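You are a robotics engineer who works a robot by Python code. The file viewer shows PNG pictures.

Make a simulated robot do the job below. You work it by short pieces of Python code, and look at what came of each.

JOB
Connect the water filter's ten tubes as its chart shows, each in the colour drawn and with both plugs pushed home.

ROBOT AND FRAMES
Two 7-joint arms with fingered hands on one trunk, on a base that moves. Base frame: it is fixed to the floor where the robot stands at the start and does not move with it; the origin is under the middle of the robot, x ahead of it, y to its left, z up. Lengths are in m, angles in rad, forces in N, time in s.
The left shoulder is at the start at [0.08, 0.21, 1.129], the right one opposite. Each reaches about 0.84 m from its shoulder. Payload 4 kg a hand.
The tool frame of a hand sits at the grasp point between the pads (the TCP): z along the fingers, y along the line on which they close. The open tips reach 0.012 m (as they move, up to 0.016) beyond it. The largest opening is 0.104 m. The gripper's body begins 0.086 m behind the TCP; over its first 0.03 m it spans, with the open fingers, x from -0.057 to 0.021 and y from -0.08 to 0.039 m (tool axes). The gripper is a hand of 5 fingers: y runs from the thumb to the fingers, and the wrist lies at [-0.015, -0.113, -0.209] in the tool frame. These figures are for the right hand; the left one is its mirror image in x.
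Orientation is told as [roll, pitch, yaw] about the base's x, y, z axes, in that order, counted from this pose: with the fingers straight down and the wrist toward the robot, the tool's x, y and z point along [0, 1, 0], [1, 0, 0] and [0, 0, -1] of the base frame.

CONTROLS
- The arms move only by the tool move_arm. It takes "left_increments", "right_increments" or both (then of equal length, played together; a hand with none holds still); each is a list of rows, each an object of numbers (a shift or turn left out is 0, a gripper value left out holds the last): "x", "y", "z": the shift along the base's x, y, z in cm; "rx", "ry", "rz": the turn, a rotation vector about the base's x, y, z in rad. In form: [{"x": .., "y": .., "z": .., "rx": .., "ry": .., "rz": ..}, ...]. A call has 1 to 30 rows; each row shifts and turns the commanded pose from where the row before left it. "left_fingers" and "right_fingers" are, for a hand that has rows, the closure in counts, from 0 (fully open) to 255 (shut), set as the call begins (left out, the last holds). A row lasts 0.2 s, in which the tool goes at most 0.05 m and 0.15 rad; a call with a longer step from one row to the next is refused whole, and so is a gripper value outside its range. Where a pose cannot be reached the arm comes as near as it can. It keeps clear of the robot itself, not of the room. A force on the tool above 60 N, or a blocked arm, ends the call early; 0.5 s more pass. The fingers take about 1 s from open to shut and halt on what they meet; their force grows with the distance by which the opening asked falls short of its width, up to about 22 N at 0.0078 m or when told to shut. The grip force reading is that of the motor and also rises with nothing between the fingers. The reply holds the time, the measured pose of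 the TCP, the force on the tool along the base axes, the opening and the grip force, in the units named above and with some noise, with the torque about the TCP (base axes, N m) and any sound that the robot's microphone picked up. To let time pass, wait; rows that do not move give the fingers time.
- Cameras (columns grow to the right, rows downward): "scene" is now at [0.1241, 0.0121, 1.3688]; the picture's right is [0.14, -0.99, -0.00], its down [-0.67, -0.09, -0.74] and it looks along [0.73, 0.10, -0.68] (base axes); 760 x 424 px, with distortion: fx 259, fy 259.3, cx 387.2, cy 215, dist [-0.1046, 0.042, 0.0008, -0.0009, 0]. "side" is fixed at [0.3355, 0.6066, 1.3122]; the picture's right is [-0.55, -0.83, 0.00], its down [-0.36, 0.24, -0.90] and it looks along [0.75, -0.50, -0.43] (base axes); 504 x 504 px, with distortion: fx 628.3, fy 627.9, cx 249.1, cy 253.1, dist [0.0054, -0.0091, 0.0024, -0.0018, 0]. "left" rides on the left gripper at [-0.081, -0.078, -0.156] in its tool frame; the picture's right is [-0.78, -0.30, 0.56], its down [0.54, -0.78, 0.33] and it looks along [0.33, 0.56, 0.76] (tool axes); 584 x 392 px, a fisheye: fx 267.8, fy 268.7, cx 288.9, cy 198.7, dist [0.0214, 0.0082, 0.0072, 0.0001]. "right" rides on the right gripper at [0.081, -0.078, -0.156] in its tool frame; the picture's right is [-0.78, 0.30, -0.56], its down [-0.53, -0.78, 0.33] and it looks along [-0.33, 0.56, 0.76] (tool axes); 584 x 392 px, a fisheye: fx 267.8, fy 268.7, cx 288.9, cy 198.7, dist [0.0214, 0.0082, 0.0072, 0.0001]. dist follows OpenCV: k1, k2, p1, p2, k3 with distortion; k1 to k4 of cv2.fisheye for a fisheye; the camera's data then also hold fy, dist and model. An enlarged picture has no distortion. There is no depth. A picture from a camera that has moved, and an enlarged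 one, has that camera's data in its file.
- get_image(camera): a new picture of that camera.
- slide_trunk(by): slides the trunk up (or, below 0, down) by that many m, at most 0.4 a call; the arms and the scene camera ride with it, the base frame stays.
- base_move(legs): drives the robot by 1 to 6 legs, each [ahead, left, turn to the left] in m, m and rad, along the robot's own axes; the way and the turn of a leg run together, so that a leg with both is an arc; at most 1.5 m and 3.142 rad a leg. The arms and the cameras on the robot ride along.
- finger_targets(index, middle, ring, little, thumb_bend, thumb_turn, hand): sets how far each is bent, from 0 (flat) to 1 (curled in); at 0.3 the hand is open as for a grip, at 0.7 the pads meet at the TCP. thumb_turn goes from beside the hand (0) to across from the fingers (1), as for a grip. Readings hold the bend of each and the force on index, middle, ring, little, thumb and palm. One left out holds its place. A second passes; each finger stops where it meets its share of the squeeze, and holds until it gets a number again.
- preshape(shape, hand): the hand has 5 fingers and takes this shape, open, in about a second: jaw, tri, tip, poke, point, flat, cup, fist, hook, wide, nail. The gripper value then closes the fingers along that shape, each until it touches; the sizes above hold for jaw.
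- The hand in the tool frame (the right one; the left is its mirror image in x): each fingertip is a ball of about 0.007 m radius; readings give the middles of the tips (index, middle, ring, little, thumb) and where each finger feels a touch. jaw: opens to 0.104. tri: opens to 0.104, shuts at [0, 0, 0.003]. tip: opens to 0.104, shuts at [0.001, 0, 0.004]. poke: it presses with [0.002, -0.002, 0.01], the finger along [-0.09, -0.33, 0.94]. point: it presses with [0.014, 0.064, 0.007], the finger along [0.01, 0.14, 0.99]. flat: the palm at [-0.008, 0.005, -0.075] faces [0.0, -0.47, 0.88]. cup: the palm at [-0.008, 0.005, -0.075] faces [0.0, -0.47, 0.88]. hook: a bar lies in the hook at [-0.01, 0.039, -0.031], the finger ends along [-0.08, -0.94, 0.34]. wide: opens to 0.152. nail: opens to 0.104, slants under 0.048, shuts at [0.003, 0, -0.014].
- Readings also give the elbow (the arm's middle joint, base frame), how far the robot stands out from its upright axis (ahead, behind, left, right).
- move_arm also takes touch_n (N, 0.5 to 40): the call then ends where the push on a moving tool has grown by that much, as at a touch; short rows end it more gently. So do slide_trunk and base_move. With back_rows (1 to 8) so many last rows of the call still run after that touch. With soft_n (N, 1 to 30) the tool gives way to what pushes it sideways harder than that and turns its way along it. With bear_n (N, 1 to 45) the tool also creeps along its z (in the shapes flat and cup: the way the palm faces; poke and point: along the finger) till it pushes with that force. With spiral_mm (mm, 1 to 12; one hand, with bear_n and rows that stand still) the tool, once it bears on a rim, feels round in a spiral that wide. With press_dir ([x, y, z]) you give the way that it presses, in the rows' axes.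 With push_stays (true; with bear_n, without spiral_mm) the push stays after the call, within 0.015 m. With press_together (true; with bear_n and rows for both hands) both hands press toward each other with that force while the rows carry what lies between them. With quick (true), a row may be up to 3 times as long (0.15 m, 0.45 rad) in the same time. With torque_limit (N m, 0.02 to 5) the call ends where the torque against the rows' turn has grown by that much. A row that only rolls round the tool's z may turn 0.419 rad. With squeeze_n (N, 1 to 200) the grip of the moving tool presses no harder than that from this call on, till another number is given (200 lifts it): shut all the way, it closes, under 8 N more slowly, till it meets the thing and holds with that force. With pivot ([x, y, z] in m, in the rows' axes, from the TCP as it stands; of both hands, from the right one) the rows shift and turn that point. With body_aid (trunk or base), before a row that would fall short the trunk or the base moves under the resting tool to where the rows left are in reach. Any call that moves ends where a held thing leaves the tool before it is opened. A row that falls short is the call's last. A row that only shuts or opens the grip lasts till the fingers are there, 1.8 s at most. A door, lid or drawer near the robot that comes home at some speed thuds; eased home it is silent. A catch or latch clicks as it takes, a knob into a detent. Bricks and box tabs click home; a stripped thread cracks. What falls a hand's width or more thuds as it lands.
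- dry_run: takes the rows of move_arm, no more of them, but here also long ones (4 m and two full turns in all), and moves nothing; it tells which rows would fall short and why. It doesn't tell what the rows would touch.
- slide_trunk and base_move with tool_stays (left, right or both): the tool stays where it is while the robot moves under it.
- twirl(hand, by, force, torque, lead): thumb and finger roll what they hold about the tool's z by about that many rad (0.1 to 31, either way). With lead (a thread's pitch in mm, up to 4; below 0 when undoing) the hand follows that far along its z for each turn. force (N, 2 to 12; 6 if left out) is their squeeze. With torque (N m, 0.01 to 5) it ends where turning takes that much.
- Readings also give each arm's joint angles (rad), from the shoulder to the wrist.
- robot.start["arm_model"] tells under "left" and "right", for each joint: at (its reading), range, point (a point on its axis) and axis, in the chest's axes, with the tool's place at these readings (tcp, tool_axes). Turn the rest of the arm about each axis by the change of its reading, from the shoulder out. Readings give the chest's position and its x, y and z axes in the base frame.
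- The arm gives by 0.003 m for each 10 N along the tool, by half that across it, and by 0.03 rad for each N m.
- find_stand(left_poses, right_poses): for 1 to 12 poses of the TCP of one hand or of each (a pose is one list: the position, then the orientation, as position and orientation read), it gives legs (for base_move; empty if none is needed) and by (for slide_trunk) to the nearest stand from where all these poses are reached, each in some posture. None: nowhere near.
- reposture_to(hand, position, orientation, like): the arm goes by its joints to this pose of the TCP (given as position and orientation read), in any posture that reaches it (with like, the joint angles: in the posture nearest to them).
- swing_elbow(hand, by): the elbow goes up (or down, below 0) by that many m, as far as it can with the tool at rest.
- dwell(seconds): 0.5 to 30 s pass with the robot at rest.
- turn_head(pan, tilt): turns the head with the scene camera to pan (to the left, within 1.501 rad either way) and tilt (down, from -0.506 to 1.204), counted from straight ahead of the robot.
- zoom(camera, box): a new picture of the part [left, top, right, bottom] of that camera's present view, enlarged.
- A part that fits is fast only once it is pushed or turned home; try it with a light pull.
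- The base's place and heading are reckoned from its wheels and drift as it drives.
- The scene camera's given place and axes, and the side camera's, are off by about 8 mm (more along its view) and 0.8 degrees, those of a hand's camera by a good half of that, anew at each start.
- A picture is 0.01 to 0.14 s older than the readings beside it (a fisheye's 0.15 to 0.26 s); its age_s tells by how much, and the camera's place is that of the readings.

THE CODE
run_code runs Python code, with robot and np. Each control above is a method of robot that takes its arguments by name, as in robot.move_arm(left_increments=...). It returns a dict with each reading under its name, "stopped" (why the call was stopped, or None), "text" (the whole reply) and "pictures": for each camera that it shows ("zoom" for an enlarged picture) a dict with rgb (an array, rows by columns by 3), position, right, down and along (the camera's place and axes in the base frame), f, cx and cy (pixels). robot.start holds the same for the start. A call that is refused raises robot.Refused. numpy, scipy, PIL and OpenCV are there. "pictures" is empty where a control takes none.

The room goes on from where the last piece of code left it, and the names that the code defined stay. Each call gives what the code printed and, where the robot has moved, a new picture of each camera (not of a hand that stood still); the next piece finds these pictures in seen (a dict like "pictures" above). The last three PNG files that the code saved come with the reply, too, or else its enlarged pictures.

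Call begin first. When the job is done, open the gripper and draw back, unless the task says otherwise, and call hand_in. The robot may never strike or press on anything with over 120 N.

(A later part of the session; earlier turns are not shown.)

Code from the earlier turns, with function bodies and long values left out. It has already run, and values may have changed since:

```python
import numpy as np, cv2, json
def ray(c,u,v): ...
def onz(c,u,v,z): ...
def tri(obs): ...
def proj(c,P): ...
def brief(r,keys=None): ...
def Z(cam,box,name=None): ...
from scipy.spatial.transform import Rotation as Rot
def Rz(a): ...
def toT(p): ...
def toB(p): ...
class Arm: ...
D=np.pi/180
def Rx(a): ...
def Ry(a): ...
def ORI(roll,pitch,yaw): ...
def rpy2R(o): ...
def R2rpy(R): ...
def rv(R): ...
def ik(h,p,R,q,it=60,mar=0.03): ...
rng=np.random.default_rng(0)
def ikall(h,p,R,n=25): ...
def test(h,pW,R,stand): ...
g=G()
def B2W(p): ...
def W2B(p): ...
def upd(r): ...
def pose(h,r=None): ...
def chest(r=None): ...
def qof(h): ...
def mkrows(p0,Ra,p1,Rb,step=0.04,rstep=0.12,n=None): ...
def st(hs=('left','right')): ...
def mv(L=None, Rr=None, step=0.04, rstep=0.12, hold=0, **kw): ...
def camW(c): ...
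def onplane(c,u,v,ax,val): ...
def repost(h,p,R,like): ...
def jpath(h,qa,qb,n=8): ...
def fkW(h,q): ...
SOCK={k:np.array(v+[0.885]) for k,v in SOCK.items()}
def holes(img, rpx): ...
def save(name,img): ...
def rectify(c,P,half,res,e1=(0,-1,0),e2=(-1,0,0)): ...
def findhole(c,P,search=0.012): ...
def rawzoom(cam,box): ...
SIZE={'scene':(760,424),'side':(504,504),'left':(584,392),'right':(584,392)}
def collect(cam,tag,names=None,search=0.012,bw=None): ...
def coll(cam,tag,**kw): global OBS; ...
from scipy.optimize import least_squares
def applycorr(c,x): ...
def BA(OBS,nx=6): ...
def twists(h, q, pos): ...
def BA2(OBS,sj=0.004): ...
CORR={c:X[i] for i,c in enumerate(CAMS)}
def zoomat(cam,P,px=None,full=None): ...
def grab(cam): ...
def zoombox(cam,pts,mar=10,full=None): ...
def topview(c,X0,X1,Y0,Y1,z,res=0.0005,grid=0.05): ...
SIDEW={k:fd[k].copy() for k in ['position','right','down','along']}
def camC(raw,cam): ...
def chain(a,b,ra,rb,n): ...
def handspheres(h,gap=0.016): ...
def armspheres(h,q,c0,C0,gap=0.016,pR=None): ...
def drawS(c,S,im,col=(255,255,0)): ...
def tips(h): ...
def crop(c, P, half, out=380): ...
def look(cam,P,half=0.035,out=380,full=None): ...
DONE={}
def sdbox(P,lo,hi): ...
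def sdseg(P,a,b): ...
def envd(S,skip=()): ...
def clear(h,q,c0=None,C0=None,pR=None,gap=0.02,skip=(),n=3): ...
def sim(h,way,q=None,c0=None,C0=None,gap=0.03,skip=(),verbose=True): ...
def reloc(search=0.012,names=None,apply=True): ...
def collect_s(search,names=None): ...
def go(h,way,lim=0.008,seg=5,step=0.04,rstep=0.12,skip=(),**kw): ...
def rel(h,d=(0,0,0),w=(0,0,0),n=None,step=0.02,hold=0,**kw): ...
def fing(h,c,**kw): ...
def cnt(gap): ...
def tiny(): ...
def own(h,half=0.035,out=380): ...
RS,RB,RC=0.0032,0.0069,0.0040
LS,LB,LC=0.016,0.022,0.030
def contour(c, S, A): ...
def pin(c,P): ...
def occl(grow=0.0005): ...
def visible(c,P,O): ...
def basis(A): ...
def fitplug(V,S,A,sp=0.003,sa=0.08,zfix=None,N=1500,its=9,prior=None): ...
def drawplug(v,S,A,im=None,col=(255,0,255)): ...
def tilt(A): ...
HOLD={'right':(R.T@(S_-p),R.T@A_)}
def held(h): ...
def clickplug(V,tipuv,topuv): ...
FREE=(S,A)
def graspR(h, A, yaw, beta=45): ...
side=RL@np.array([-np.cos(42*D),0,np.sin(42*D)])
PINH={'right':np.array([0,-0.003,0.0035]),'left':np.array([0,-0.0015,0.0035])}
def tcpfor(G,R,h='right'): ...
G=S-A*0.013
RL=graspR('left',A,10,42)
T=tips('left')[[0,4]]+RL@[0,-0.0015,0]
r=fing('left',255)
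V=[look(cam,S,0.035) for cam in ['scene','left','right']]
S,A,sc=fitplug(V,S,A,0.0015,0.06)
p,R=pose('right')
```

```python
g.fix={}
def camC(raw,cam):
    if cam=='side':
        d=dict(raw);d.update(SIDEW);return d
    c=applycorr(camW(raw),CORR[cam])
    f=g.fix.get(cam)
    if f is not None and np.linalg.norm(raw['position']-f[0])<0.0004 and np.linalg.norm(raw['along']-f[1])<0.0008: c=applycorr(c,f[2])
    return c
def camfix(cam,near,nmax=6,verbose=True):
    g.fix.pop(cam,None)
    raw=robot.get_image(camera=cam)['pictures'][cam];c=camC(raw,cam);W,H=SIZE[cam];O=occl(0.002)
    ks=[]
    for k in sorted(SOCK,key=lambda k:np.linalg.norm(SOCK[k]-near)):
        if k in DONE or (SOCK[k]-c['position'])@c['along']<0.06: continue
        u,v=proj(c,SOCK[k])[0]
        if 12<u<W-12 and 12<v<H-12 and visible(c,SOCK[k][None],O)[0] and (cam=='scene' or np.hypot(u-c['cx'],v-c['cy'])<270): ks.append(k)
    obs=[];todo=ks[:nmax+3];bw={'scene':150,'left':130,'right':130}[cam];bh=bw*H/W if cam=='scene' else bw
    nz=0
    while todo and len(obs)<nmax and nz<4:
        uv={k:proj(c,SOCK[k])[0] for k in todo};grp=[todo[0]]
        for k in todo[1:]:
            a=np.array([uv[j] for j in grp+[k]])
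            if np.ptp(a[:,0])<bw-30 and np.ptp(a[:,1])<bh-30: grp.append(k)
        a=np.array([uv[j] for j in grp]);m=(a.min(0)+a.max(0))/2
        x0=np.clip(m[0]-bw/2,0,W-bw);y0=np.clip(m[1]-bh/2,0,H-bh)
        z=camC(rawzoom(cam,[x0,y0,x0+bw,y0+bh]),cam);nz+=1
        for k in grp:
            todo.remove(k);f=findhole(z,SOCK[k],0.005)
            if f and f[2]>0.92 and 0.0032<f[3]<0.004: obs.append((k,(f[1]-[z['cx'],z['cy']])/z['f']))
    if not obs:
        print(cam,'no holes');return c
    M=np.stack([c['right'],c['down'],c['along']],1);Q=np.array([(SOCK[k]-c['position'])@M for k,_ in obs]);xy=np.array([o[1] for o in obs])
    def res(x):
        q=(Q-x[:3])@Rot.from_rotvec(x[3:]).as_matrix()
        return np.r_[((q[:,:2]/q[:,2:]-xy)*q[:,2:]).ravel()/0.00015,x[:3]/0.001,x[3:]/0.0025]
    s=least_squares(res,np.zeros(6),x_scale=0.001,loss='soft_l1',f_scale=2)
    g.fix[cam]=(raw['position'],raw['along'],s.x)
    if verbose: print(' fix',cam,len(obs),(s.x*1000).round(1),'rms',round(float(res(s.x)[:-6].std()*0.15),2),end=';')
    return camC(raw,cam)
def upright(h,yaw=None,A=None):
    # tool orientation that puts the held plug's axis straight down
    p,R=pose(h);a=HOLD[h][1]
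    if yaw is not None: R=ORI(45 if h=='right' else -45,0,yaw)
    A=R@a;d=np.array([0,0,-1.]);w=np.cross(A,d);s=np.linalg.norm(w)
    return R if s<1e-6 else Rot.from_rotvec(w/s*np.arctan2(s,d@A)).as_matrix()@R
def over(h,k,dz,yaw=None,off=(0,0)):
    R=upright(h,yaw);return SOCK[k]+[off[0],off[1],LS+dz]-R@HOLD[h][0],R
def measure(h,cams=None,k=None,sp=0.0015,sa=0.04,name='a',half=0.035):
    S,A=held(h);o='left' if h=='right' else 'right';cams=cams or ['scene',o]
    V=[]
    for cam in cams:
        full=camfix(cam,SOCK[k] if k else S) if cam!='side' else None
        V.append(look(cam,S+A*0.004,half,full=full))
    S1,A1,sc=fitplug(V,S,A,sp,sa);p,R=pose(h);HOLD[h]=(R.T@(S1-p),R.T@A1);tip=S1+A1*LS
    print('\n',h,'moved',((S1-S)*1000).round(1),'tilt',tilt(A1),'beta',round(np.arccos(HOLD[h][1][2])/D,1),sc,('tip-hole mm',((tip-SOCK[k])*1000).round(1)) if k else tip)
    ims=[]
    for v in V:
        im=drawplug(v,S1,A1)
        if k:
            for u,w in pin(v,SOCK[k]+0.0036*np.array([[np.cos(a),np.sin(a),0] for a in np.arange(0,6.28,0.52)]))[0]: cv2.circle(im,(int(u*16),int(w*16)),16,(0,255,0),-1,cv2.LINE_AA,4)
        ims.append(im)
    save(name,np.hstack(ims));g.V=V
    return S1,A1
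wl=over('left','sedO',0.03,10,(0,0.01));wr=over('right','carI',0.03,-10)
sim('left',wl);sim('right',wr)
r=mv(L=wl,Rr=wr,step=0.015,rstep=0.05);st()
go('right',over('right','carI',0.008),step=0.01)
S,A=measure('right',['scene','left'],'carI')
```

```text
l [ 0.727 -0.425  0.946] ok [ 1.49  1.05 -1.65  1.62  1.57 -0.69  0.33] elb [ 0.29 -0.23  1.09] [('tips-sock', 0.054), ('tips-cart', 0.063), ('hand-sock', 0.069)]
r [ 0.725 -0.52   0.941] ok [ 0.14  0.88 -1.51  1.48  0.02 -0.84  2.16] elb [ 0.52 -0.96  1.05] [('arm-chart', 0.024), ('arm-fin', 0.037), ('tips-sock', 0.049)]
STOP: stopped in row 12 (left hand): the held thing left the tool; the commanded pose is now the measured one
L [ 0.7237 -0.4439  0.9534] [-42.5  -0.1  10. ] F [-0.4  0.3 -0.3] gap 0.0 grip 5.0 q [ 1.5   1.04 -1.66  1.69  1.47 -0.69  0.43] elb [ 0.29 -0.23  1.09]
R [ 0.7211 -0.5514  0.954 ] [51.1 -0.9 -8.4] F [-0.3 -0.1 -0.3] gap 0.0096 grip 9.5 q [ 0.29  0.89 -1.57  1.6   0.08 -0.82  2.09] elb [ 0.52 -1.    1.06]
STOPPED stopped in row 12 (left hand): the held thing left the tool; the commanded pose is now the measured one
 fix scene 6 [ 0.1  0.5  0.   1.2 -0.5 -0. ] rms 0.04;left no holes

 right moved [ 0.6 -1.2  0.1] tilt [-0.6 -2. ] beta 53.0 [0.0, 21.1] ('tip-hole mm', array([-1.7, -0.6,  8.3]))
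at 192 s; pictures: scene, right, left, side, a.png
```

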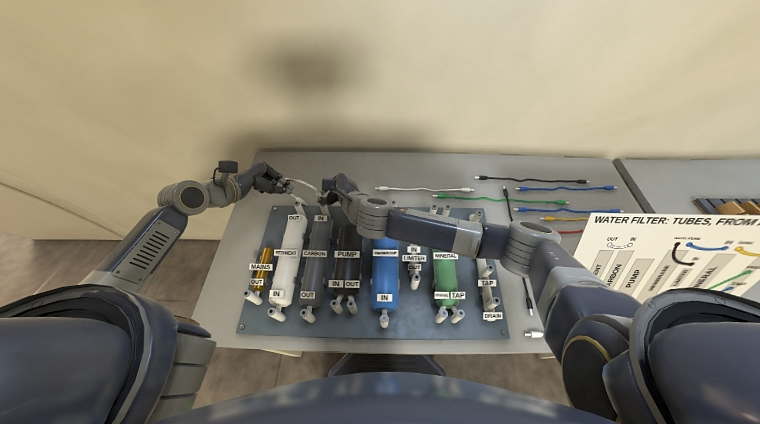

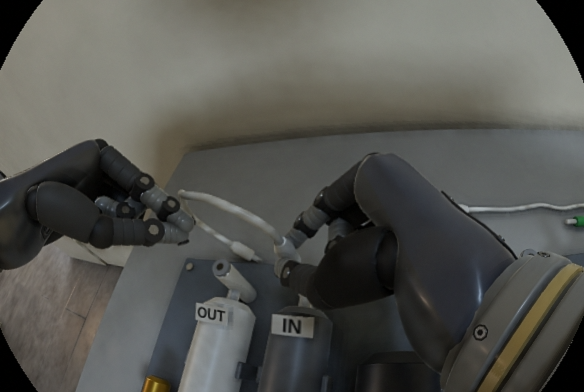

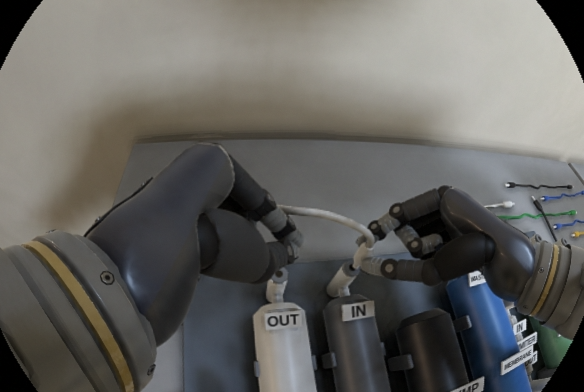

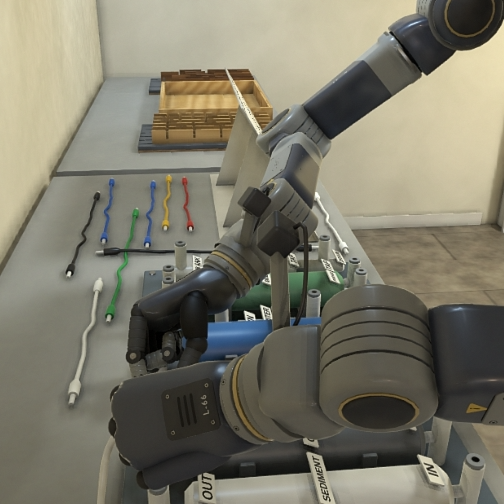

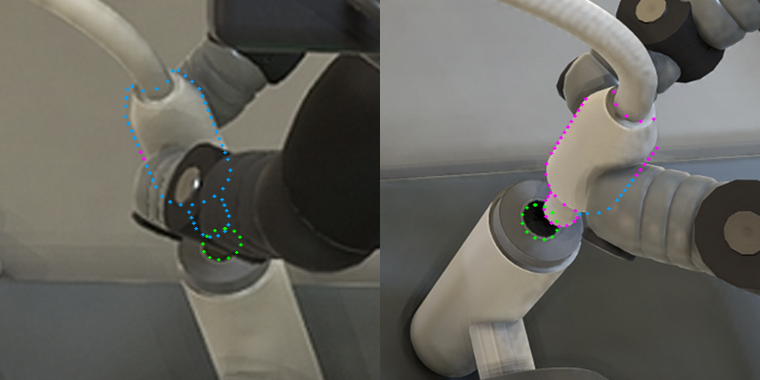

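```python
def viewfix(v,k,S=None,A=None,rng_mm=3.0):
    # shift the view so that socket k's hole and collet edges match
    O=occl(0.001)
    if S is not None: O=np.vstack([O,[np.r_[S+A*t,RS+0.001] for t in np.arange(0,0.015,0.002)],[np.r_[S-A*t,RB+0.001] for t in np.arange(0.002,0.03,0.004)]])
    a=np.linspace(0,2*np.pi,40,endpoint=False);n3=np.c_[np.cos(a),np.sin(a),0*a];t3=np.c_[-np.sin(a),np.cos(a),0*a]
    P=np.vstack([SOCK[k]+0.0036*n3,SOCK[k]+RCOL*n3]);T=np.vstack([t3,t3]);isH=np.arange(80)<40
    d=P-v['position'];L=np.linalg.norm(d,axis=1,keepdims=True);d/=L;oc=O[:,:3]-v['position'];t=d@oc.T
    vis=~((((oc**2).sum(1)-t**2)<O[:,3]**2)&(t<L+0.002)&(t>0.03)).any(1)
    if (vis&isH).sum()<8: return v,None
    kk=v['f']/((SOCK[k]-v['position'])@v['along']);sg=0.25e-3*kk
    b=cv2.GaussianBlur(v['rgb'].astype(np.float32).mean(2),(0,0),sg);gx=cv2.Sobel(b,cv2.CV_32F,1,0)*sg/8*2.5;gy=cv2.Sobel(b,cv2.CV_32F,0,1)*sg/8*2.5
    uv=pin(v,P)[0];t=pin(v,P+T*1e-4)[0]-uv;t/=np.linalg.norm(t,axis=1,keepdims=True);n=np.c_[-t[:,1],t[:,0]];n*=np.sign(((uv-pin(v,SOCK[k])[0])*n).sum(1))[:,None]
    s=np.arange(-rng_mm,rng_mm+0.01,0.06)*1e-3*kk;off=np.stack(np.meshgrid(s,s),-1).reshape(-1,1,2);U=(uv[vis]+off).astype(np.float32)
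    gn=cv2.remap(gx,U[...,0],U[...,1],1)*n[vis,0]+cv2.remap(gy,U[...,0],U[...,1],1)*n[vis,1]
    e=np.where(isH[vis],np.maximum(gn,0),0.5*np.abs(gn));e=e/(e+25);sc=e.sum(1)-0.3*(off[:,0]**2).sum(1)/(1e-3*kk)**2
    i=sc.argmax();o=off[i,0];q=e[i][isH[vis]].mean()
    if q<0.25: return v,None
    w=dict(v);w['cx']+=o[0];w['cy']+=o[1]
    return w,(o/kk*1000).round(1)
RCOL=0.0076
def measure(h,cams=None,k=None,sp=0.0015,sa=0.04,name='a',half=0.03,out=340):
    S,A=held(h);o='left' if h=='right' else 'right';cams=cams or ['scene',o]
    V=[]
    for cam in cams:
        full=camfix(cam,SOCK[k] if k else S) if cam!='side' else None
        v=look(cam,S+A*0.004,half,out,full=full)
        if k and np.linalg.norm(S-SOCK[k])<0.04:
            v,of=viewfix(v,k,S,A);print(' vf',cam,of,end=';')
        V.append(v)
    S1,A1,sc=fitplug(V,S,A,sp,sa);p,R=pose(h);HOLD[h]=(R.T@(S1-p),R.T@A1);tip=S1+A1*LS
    print('\n',h,'moved',((S1-S)*1000).round(1),'tilt',tilt(A1),'beta',round(np.arccos(HOLD[h][1][2])/D,1),sc,('tip-hole mm',((tip-SOCK[k])*1000).round(1)) if k else tip)
    ims=[]
    for v in V:
        im=drawplug(v,S1,A1)
        if k:
            for rr in (0.0036,RCOL):
                for u,w in pin(v,SOCK[k]+rr*np.array([[np.cos(a),np.sin(a),0] for a in np.arange(0,6.28,0.52)]))[0]: cv2.circle(im,(int(u*16),int(w*16)),14,(0,255,0),-1,cv2.LINE_AA,4)
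        ims.append(im)
    if name: save(name,np.hstack(ims))
    g.V=V;g.ims=ims
    return S1,A1
S,A=measure('right',['scene','left'],'carI')
e=S+A*LS-SOCK['carI']
rel('right',[-e[0],-e[1],0.003-e[2]],n=2,hold=1)
S,A=measure('right',['scene','left'],'carI',sp=0.001,sa=0.02,name='b')
```

```text
fix scene 6 [ 0.1  0.5  0.   1.2 -0.5 -0.1] rms 0.04; vf scene None;left no holes
 vf left [ 0.4 -0.7];
 right moved [-0.7  0.5 -0.5] tilt [-1. -2.] beta 53.1 [0.1, 21.1] ('tip-hole mm', array([-2.5, -0.1,  7.8]))
 fix scene 6 [ 0.1  0.4 -0.1  1.  -0.4 -0.2] rms 0.05; vf scene None;left no holes
 vf left [ 0.3 -0.5];
 right moved [-1.  -0.1 -0.7] tilt [-1.5 -1.8] beta 53.2 [1.2, 22.5] ('tip-hole mm', array([1.1, 0.2, 1.5]))
at 197 s; pictures: scene, right, side, a.png, b.png
```

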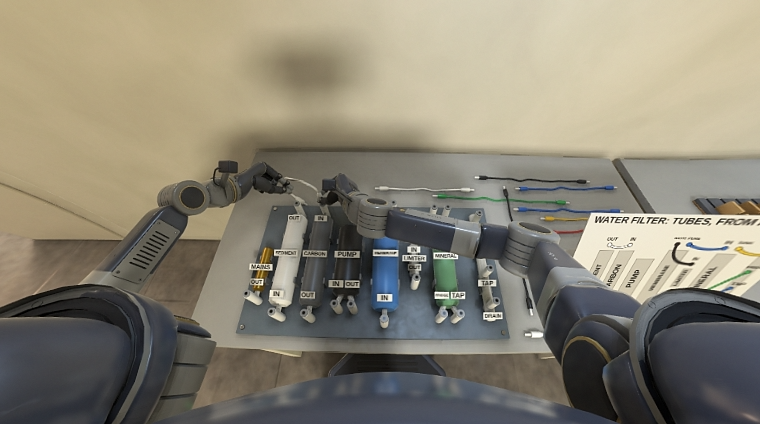

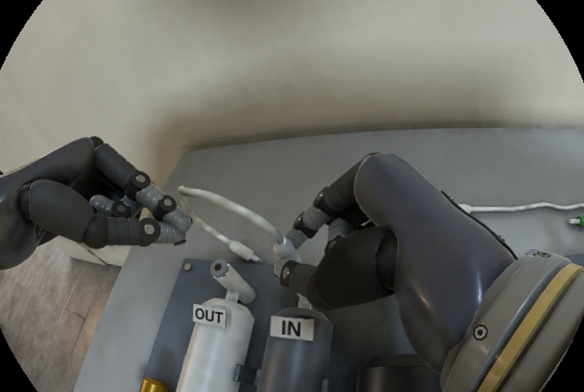

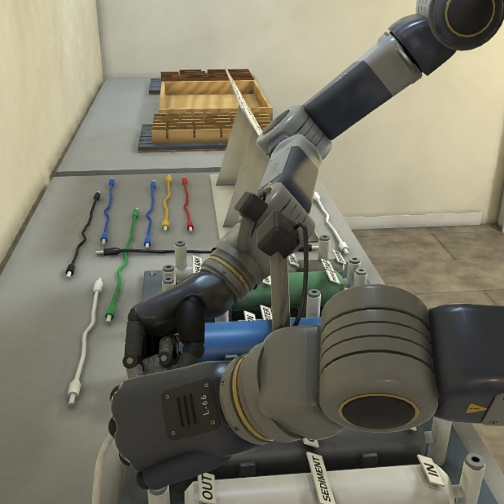

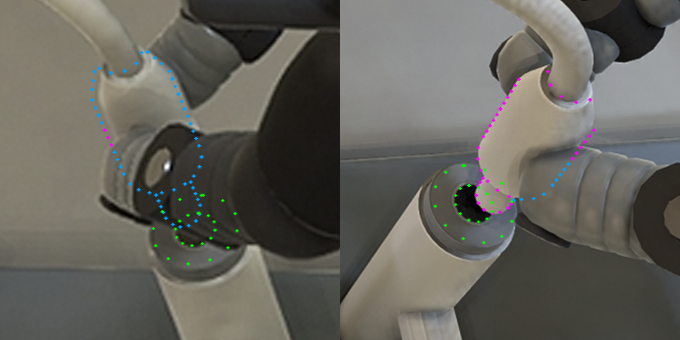

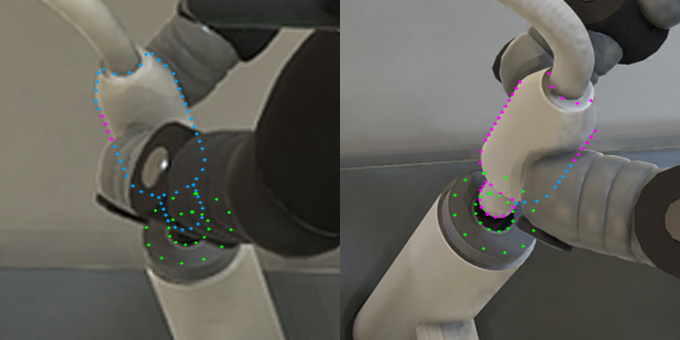

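```python
RCOL=0.0081
def occl(grow=0.0005):
    out=[]
    for h in ('left','right'):
        p,R=pose(h);H=handspheres(h,g.r[h+'_finger_gap']-0.003)[:-1].copy();H[-4,3]=0.015;H[-3:,3]=0.007
        out.append(np.c_[p+(H[:,:3]+[0,-0.002,0])@R.T,H[:,3]+grow])
    return np.vstack(out)
S,A=measure('right',['scene','left'],'carI',sp=0.0015,sa=0.03,name='a')
e=S+A*LS-SOCK['carI']
def frc(h): return Rz(-g.th)@np.array(g.r.get(h+'_mean force',g.r[h+'_wrist_force']))
rel('right',[-e[0],-e[1],0],n=1,hold=2);print(frc('right'))
for i in range(4):
    r=rel('right',[0,0,-0.002],n=2,hold=3,touch_n=4);print(pose('right')[0],frc('right'),r['right_finger forces'],r['right_torque'],[l for l in r['text'].split('\n') if 'sound' in l or 'hear' in l])
    if r['stopped']: break
S,A=measure('right',['scene','left'],'carI',sp=0.001,sa=0.03,name='b')
```

```text
fix scene 6 [ 0.1  0.4 -0.1  1.  -0.4 -0.2] rms 0.05; vf scene None;left no holes
 vf left [ 0.1 -0.5];
 right moved [ 0.  -0.2 -0.1] tilt [-1.2 -2.6] beta 53.9 [11.3, 21.7] ('tip-hole mm', array([ 1.2, -0.2,  1.4]))
[ 0.1518 -0.0588  0.08  ]
[ 0.7258 -0.5197  0.9132] [ 0.0671 -0.0003 -0.62  ] [8.8, 0.0, 0.0, 0.0, 8.9, 0.1] [-0.03, -0.03, 0.02] []
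[ 0.7248 -0.519   0.9115] [-0.271   0.4573  0.28  ] [8.7, 0.0, 0.1, 0.0, 9.2, 0.1] [-0.03, 0.02, 0.01] []
[ 0.7243 -0.52    0.9092] [-0.4554  0.1986  1.03  ] [8.8, 0.0, 0.0, 0.0, 9.1, 0.0] [-0.04, -0.01, -0.01] []
[ 0.725  -0.5189  0.908 ] [-0.012   0.3399  2.84  ] [19.3, 0.1, 0.2, 0.0, 19.4, 0.1] [0.0, 0.02, -0.03] []
 fix scene 6 [ 0.   0.4 -0.1  1.  -0.4 -0. ] rms 0.05; vf scene None;left no holes
 vf left None;
 right moved [ 1.3 -0.4  0.7] tilt [-0.5 -2.6] beta 53.9 [10.7, 16.0] ('tip-hole mm', array([ 0.3, -0.6, -4. ]))
at 202 s; pictures: scene, right, side, a.png, b.png
```

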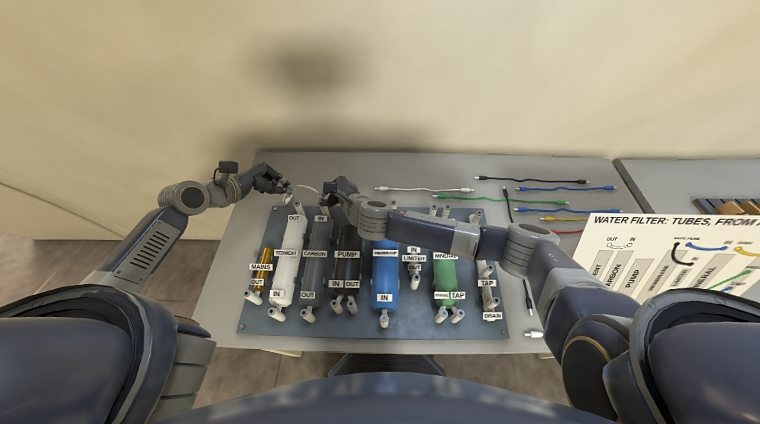

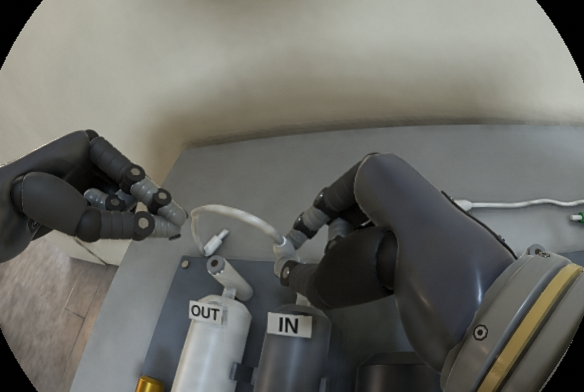

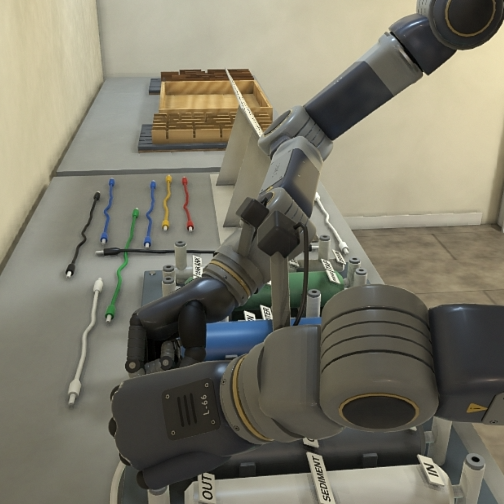

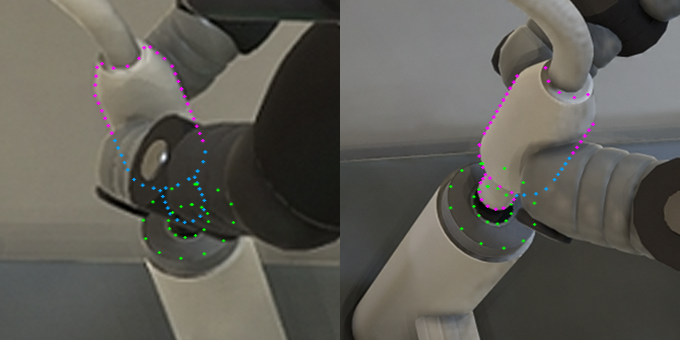

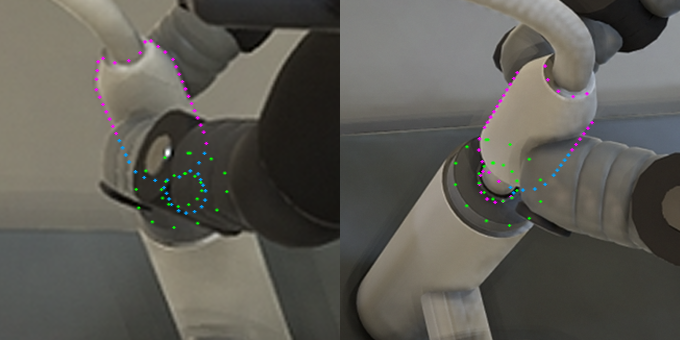

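```python
r=rel('right',[0,0,0.012],n=4,hold=1,squeeze_n=11);st('right')
fing('left',cnt(0.034))
go('left',([0.69,-0.36,1.02],ORI(-40,0,10)))
go('right',[([0.74,-0.54,1.02],None),([0.72,-0.60,1.10],None),([0.68,-0.68,1.16],ORI(45,0,0))],step=0.02)
r=upd(robot.swing_elbow(hand='right',by=0.15))
r=upd(robot.dwell(seconds=2));st()
P=np.array([0.70,-0.57,1.0])
V=[look(cam,P,0.06) for cam in ['scene','left','right']]
save('a',np.hstack([v['rgb'] for v in V]))
```

```text
R [ 0.7252 -0.5189  0.9199] [51.  -0.9 -8.5] F [-0.2  0.4 -0.9] gap 0.0096 grip 4.9 q [ 0.15  0.84 -1.52  1.43 -0.02 -0.76  2.16] elb [ 0.51 -0.96  1.04]
L [ 0.6893 -0.3597  1.0191] [-40.   -0.1   9.9] F [0.7 0.2 0.1] gap 0.033 grip 0.1 q [ 1.65  1.19 -1.5   1.69  1.73 -0.91  0.26] elb [ 0.25 -0.22  1.13]
R [ 0.6799 -0.6815  1.1588] [45.4  0.1  0.2] F [-0.2 -0.2 -0.8] gap 0.0103 grip 4.6 q [ 0.77  1.72 -1.45  2.03  1.15 -0.8   1.79] elb [ 0.5  -1.13  1.28]
at 219 s; pictures: scene, right, left, side, a.png
```

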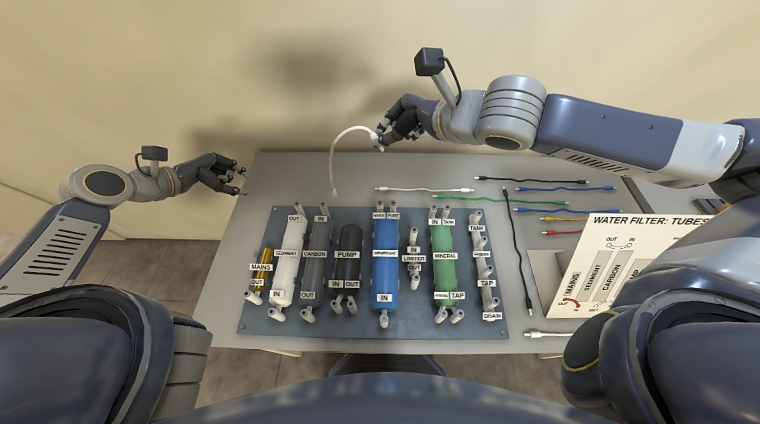

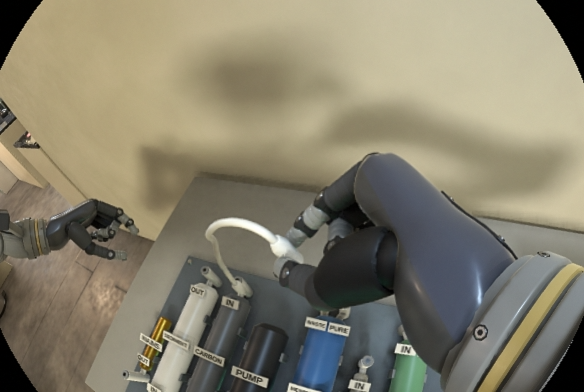

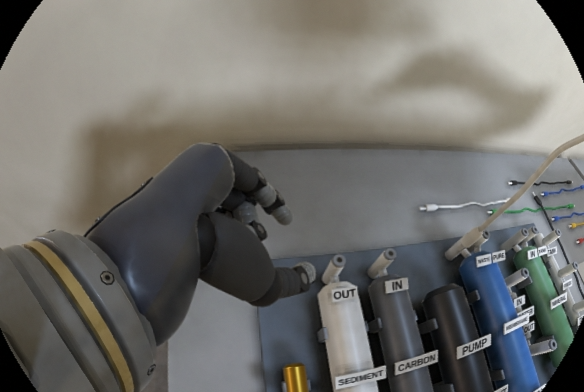

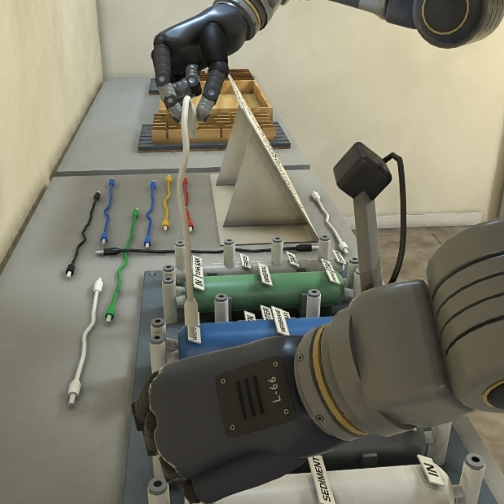

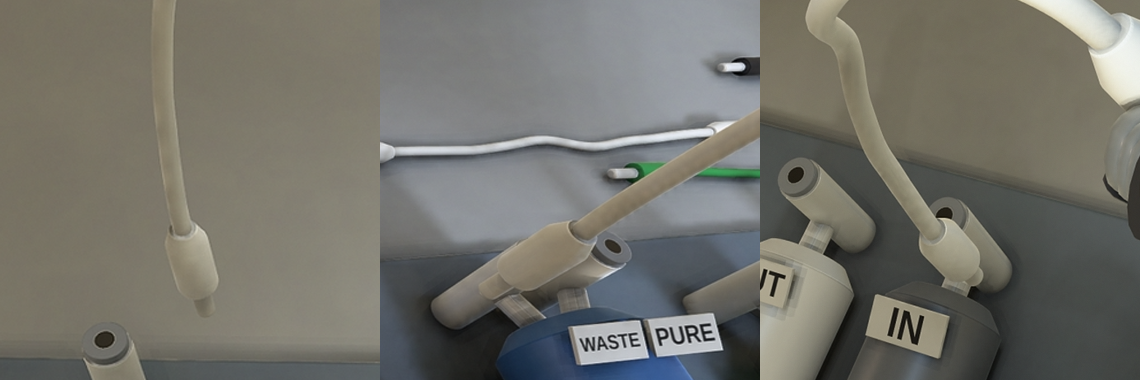

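```python
r=upd(robot.move_arm(right_increments=[{}],right_fingers=255,squeeze_n=200));st('right')
def fittip(V,C,dirv,sp=0.002,r0=0.0067):
    # sphere end of a finger; dirv = finger direction (toward the tip)
    mu=np.zeros(3);Cv=np.eye(3)*sp**2;labs=[cv2.cvtColor(v['rgb'],cv2.COLOR_RGB2LAB).astype(np.float32) for v in V]
    for it in range(7):
        x=rng.multivariate_normal(mu,Cv,3000);sc=np.zeros(len(x))
        for v,lab in zip(V,labs):
            d=C-v['position'];d/=np.linalg.norm(d);a=dirv-d*(dirv@d);sa=np.linalg.norm(a);a/=sa;b=np.cross(d,a)
            ph=np.linspace(-1.6,1.6,25);Nn=np.cos(ph)[:,None]*a+np.sin(ph)[:,None]*b;T=-np.sin(ph)[:,None]*a+np.cos(ph)[:,None]*b
            P=(C+x)[:,None]+r0*Nn
            sg=[0.6,0.5,0.4,0.3,0.25,0.2,0.2][it]*1e-3*v['f']/((C-v['position'])@v['along'])
            bl=cv2.GaussianBlur(lab,(0,0),sg);gx=cv2.Sobel(bl,cv2.CV_32F,1,0)*sg/8*2.5;gy=cv2.Sobel(bl,cv2.CV_32F,0,1)*sg/8*2.5
            uv=pin(v,P)[0];t=pin(v,P+T*1e-4)[0]-uv;t/=np.linalg.norm(t,axis=-1,keepdims=True);uv=uv.astype(np.float32)
            X=cv2.remap(gx,uv[...,0],uv[...,1],1);Y=cv2.remap(gy,uv[...,0],uv[...,1],1)
            e=np.maximum(np.linalg.norm(-X*t[...,1:]+Y*t[...,:1],axis=-1)-np.linalg.norm(X*t[...,:1]+Y*t[...,1:],axis=-1),0);sc+=(e/(e+12)).sum(1)
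        sc-=0.3*(x**2).sum(1)/sp**2
        i=np.argsort(-sc)[:40];mu=x[i].mean(0);Cv=np.cov((x[i]-mu).T)*1.5+np.eye(3)*1e-8
    return C+mu
def camM(c): return np.stack([c['right'],c['down'],c['along']],1)
PINC={}
def caltips(h,cams,name='a'):
    p,R=pose(h);T=tips(h)[[0,4]]+R@[0,-0.002,0];m=T.mean(0)
    fulls={c:(camfix(c,m) if c!='side' else grab(c)) for c in cams}
    V=[look(c,m,0.032,380,full=fulls[c]) for c in cams]
    a=fittip(V,T[0],R@[0,-0.5,0.87]);b=fittip(V,T[1],R@[0,0.6,0.8])
    print('\ntips in tool',R.T@(a-p),R.T@(b-p),'read',g.r[h+'_fingertips'][0],g.r[h+'_fingertips'][4])
    c=fulls[h];PINC[h]=(camM(c).T@((a+b)/2-c['position']),camM(c).T@(a-b)/np.linalg.norm(a-b));print(PINC[h])
    save(name,np.hstack([drawS(v,np.array([np.r_[a,0.0067],np.r_[b,0.0067]]),v['rgb'].copy()) for v in V]))
fing('left',cnt(0.013))
go('left',([0.66,-0.50,1.0],ORI(-42,0,10)));r=upd(robot.dwell(seconds=0.5));st('left')
caltips('left',['scene','left','right'])
```

```text
R [ 0.6799 -0.6815  1.1588] [45.4  0.1  0.2] F [-0.6  0.3 -0.5] gap 0.0101 grip 10.1 q [ 0.77  1.72 -1.45  2.03  1.15 -0.8   1.79] elb [ 0.5  -1.13  1.28]
L [ 0.6581 -0.5015  0.9996] [-41.7   0.1  10.1] F [ 0.4 -1.  -0.3] gap 0.012 grip 0.0 q [ 1.63  1.09 -1.72  2.07  1.19 -0.74  0.84] elb [ 0.26 -0.23  1.11]
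 fix scene 6 [-0.   0.2  0.   0.7 -0.3 -0.3] rms 0.05; fix left 7 [ 0.1 -1.  -1.2 -1.2 -1.4  0.3] rms 0.1; fix right 2 [-0.3  0.3  0.1 -0.2 -1.  -1.1] rms 0.02;
tips in tool [-0.0011  0.0116  0.0029] [-0.0018 -0.0162  0.002 ] read [-0.0011, 0.0144, 0.0044] [-0.0001, -0.0142, 0.0034]
(array([0.0045, 0.0323, 0.1957]), array([-0.299 , -0.7522,  0.5871]))
at 224 s; pictures: scene, left, side, a.png
```

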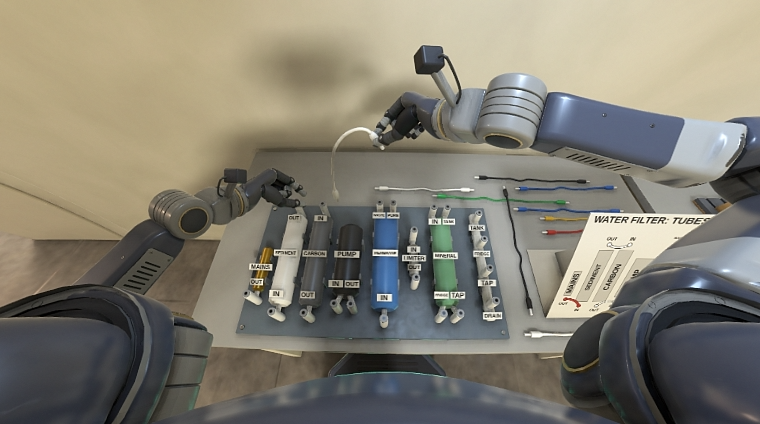

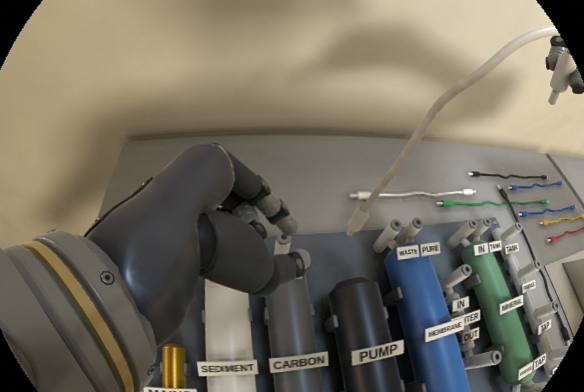

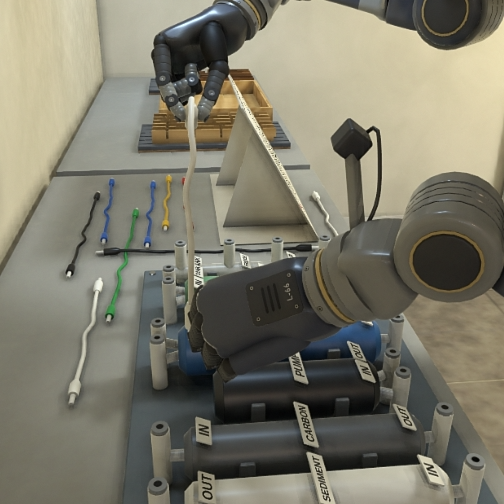

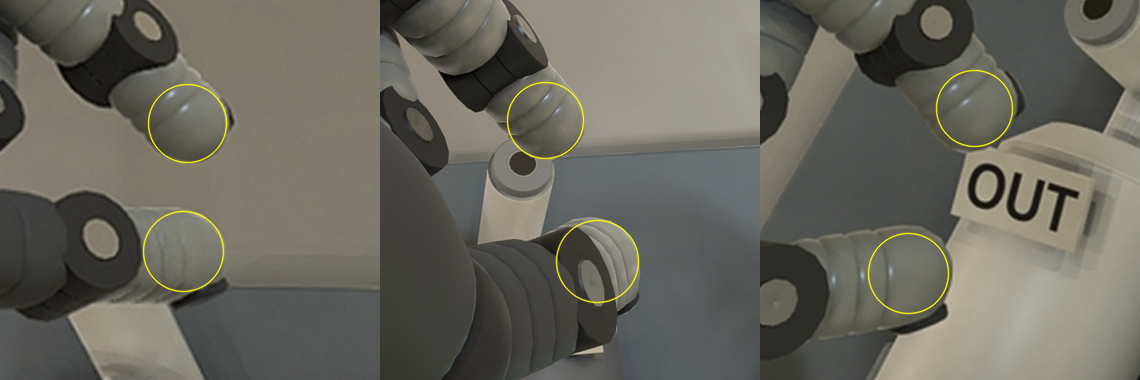

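```python
PINH['left']=np.array([-0.001,-0.0023,0.003])
def other(h): return 'left' if h=='right' else 'right'
def fitfree(S,A,cams,sp=0.003,sa=0.06,half=0.035,name='a',out=340,N=1500):
    fulls={c:(camfix(c,S,verbose=False) if c!='side' else grab(c)) for c in cams}
    V=[look(c,S-A*0.006,half,out,full=fulls[c]) for c in cams]
    S1,A1,sc=fitplug(V,S,A,sp,sa,N=N);print('free',S1,'moved',((S1-S)*1000).round(1),'axis',A1.round(3),sc)
    g.ims=[drawplug(v,S1,A1) for v in V];g.V=V;g.fulls=fulls
    if name: save(name,np.hstack(g.ims))
    return S1,A1
def airgrasp(h,S,A,yaw,beta=42,d=0.013,cams=('scene','left','right'),close=True,sq=12):
    cams=list(cams);R=graspR(h,A,yaw,beta);sg=1 if h=='right' else -1
    side=R@np.array([sg*np.cos(beta*D),0,np.sin(beta*D)]);G=S-A*d
    if g.r[h+'_finger_gap']<0.03: fing(h,cnt(0.034))
    if not go(h,(tcpfor(G-side*0.03,R,h),R),step=0.03): return None
    S,A=fitfree(S,A,cams,0.003,0.05,name=None);G=S-A*d;R=graspR(h,A,yaw,beta)
    if not go(h,(tcpfor(G,R,h),R),step=0.01,hold=None) if False else not go(h,(tcpfor(G,R,h),R),step=0.01): return None
    for it in range(3):
        S,A=fitfree(S,A,cams,0.0015,0.03,name=None);G=S-A*d
        c=g.fulls[h];pc=c['position']+camM(c)@PINC[h][0];e=G-pc
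        print('  err mm lateral %.1f axial %.1f pinch %.1f'%(e@side*1000,e@A*1000,e@R[:,1]*1000))
        if abs(e@side)<0.0005 and abs(e@A)<0.0015 and abs(e@R[:,1])<0.002: break
        rel(h,e,n=1,hold=1)
    ims=g.ims
    if close:
        r=fing(h,255,squeeze_n=sq)
        if r[h+'_grip_force']<7: r=fing(h,255,squeeze_n=200)
        st(h);print(r[h+'_finger forces'],r[h+'_fingertips'][0],r[h+'_fingertips'][4])
        S,A=fitfree(S,A,cams,0.0015,0.04,name=None);p,R=pose(h);HOLD[h]=(R.T@(S-p),R.T@A)
        c=g.fulls[h];e=S-(c['position']+camM(c)@PINC[h][0]);print('  after: lateral %.1f shoulder at %.1f'%((e-A*(e@A))@side*1000,e@A*1000))
        ims=g.ims
    save('a',np.hstack(ims))
    return S,A
S,A=clickplug(V[:2],[(205,310),(106,293)],[(183,231),(202,231)])
fing('left',cnt(0.034))
S,A=fitfree(S,A,['scene','left','right'],0.003,0.06,name='b')
out=airgrasp('left',S,A,10)
```

```text
free [ 0.6872 -0.572   0.9626] moved [-0.2 -3.8 -4.3] axis [ 0.012  0.002 -1.   ] [19.0, 30.0, 22.1]
free [ 0.6917 -0.5711  0.9674] moved [4.5 0.9 4.7] axis [ 0.035  0.025 -0.999] [0.6, 1.6, 17.2]
STOP stopped in row 1 (right hand): the held thing left the tool; the commanded pose is now the measured one
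at 229 s; pictures: scene, right, left, side, b.png
```

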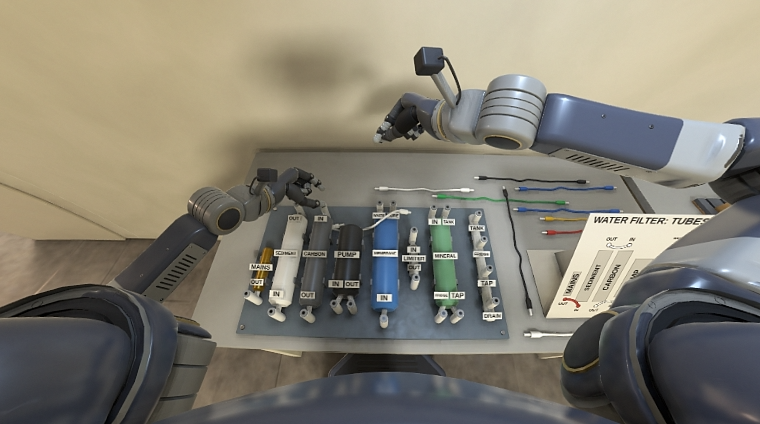

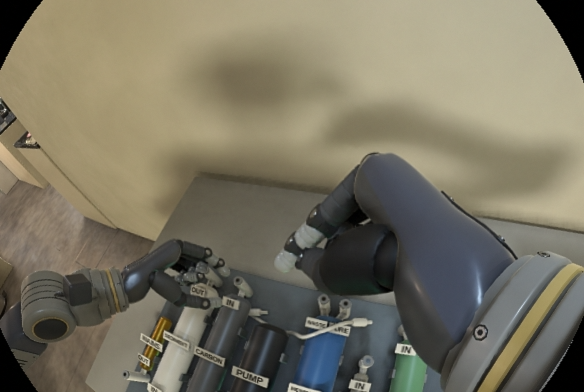

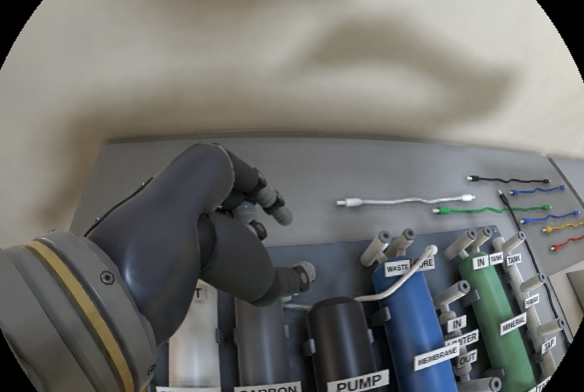

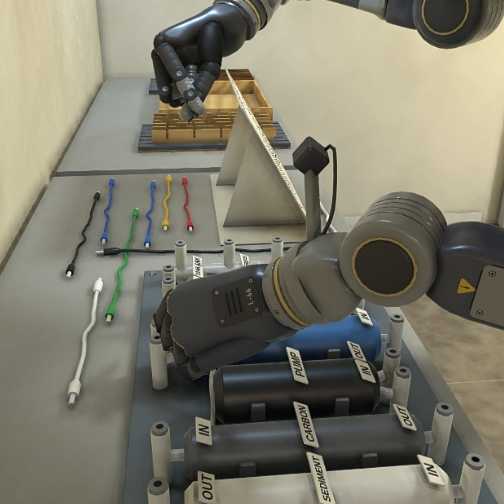

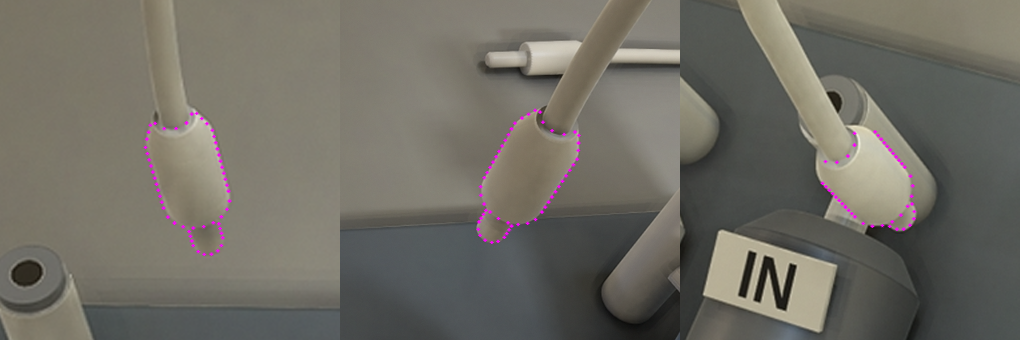

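```python
fing('right',cnt(0.04))
go('left',[([0.66,-0.50,1.06],None),([0.60,-0.36,1.25],ORI(-30,-20,10))])
r=upd(robot.preshape(shape='tri',hand='right'));r=upd(robot.preshape(shape='tri',hand='left'));st()
P=np.array([0.68,-0.64,0.86])
V=[look('scene',P,0.13,520),look('side',P,0.13,520),look('right',P,0.13,520)]
save('a',np.hstack([v['rgb'] for v in V]))
```

```text
L [ 0.598  -0.3604  1.2496] [-29.9 -19.8   9.9] F [0.4 0.6 0.7] gap 0.0953 grip 0.0 q [ 1.71  1.25 -0.67  2.03  1.74 -1.4   0.49] elb [ 0.24 -0.22  1.14]
R [ 0.6796 -0.6804  1.1582] [45.4  0.1  0.2] F [-0.  -0.4 -0.5] gap 0.0979 grip 0.0 q [ 0.77  1.72 -1.45  2.03  1.16 -0.8   1.79] elb [ 0.5  -1.13  1.29]
at 241 s; pictures: scene, right, left, side, a.png
```

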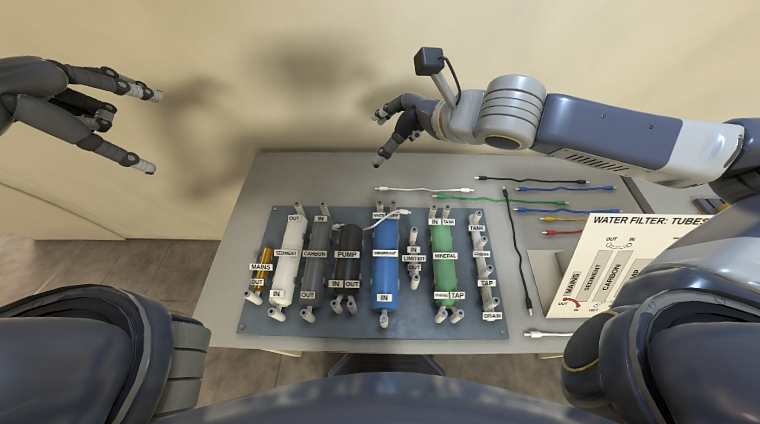

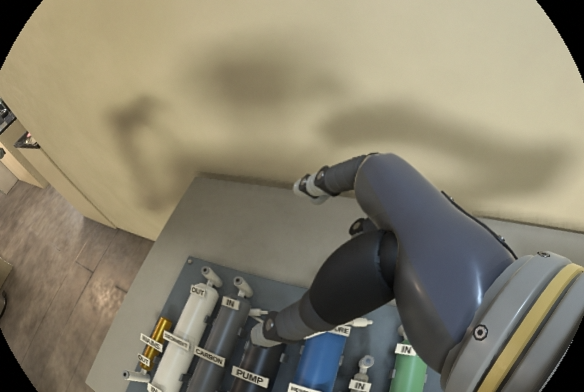

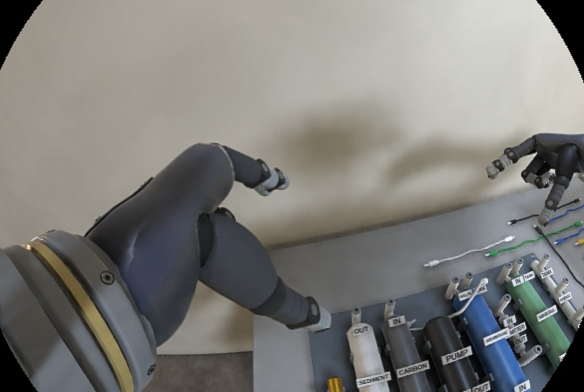

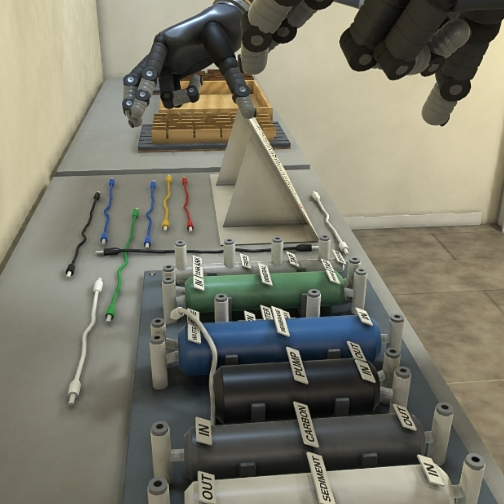

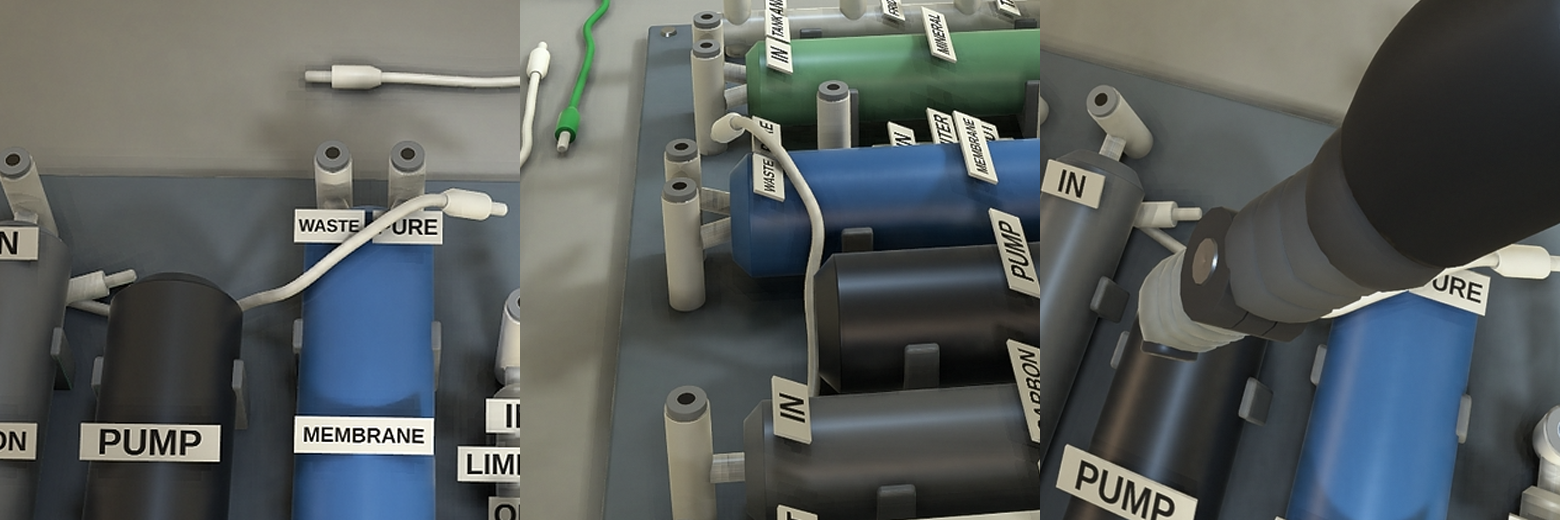

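```python
a=tri([(V[0],447,201),(V[1],222,122)]);print(a)
tp=onz(V[0],506,210,a[0][2]-0.008);A=(tp-a[0])/np.linalg.norm(tp-a[0]);S=a[0]+A*0.03
S,A=fitfree(S,A,['scene','side'],0.003,0.12,name='b');LOOSE=(S,A)
def caltri(h,cams,name='a'):
    p,R=pose(h);T=tips(h)[[0,1,4]]+R@[0,-0.0025,-0.0005];m=T.mean(0)
    fulls={c:(camfix(c,m) if c!='side' else grab(c)) for c in cams}
    V=[look(c,m,0.032,380,full=fulls[c]) for c in cams]
    a=fittip(V,T[0],R@[0,-0.5,0.87],0.0015);m_=fittip(V,T[1],R@[0,-0.5,0.87],0.0015);b=fittip(V,T[2],R@[0,0.6,0.8],0.0015,0.0072)
    print('\ntips in tool',R.T@(a-p),R.T@(m_-p),R.T@(b-p),'read',[g.r[h+'_fingertips'][i] for i in(0,1,4)])
    c=fulls[h];ctr=(a+m_)/4+b/2;print(camM(c).T@(ctr-c['position']),R.T@(ctr-p))
    save(name,np.hstack([drawS(v,np.array([np.r_[a,0.0067],np.r_[m_,0.0067],np.r_[b,0.0072]]),v['rgb'].copy()) for v in V]))
    return camM(c).T@(ctr-c['position'])
fing('right',cnt(0.013))
go('right',([0.70,-0.76,0.97],ORI(10,0,10)));r=upd(robot.dwell(seconds=0.5));st('right')
pr1=caltri('right',['scene','side','right'])
```

```text
(array([ 0.6971, -0.7322,  0.887 ]), [0.0012, 0.0012])
free [ 0.702  -0.7503  0.8778] moved [ 3.3 10.9 -1.4] axis [ 0.261 -0.778 -0.572] [40.2, 5.9]
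R [ 0.6994 -0.7598  0.9701] [ 9.8 -0.2  9.7] F [ 0.5  0.5 -0.1] gap 0.012 grip 0.0 q [ 0.63  1.66 -1.92  1.9   0.86 -0.86  1.51] elb [ 0.53 -1.11  1.28]
 fix scene 7 [-0.1 -0.  -0.1  0.4 -0.2 -0.4] rms 0.07; fix right 6 [-0.4 -1.2 -0.  -0.4  0.6 -1.7] rms 0.1;
tips in tool [0.0093 0.0103 0.0016] [-0.008   0.01    0.0037] [ 0.0014 -0.0181  0.0017] read [[0.0086, 0.0146, 0.0042], [-0.0088, 0.0128, 0.0042], [-0.0005, -0.0154, 0.0031]]
[0.     0.0397 0.1883] [ 0.001  -0.004   0.0022]
at 259 s; pictures: scene, right, side, b.png, a.png
```

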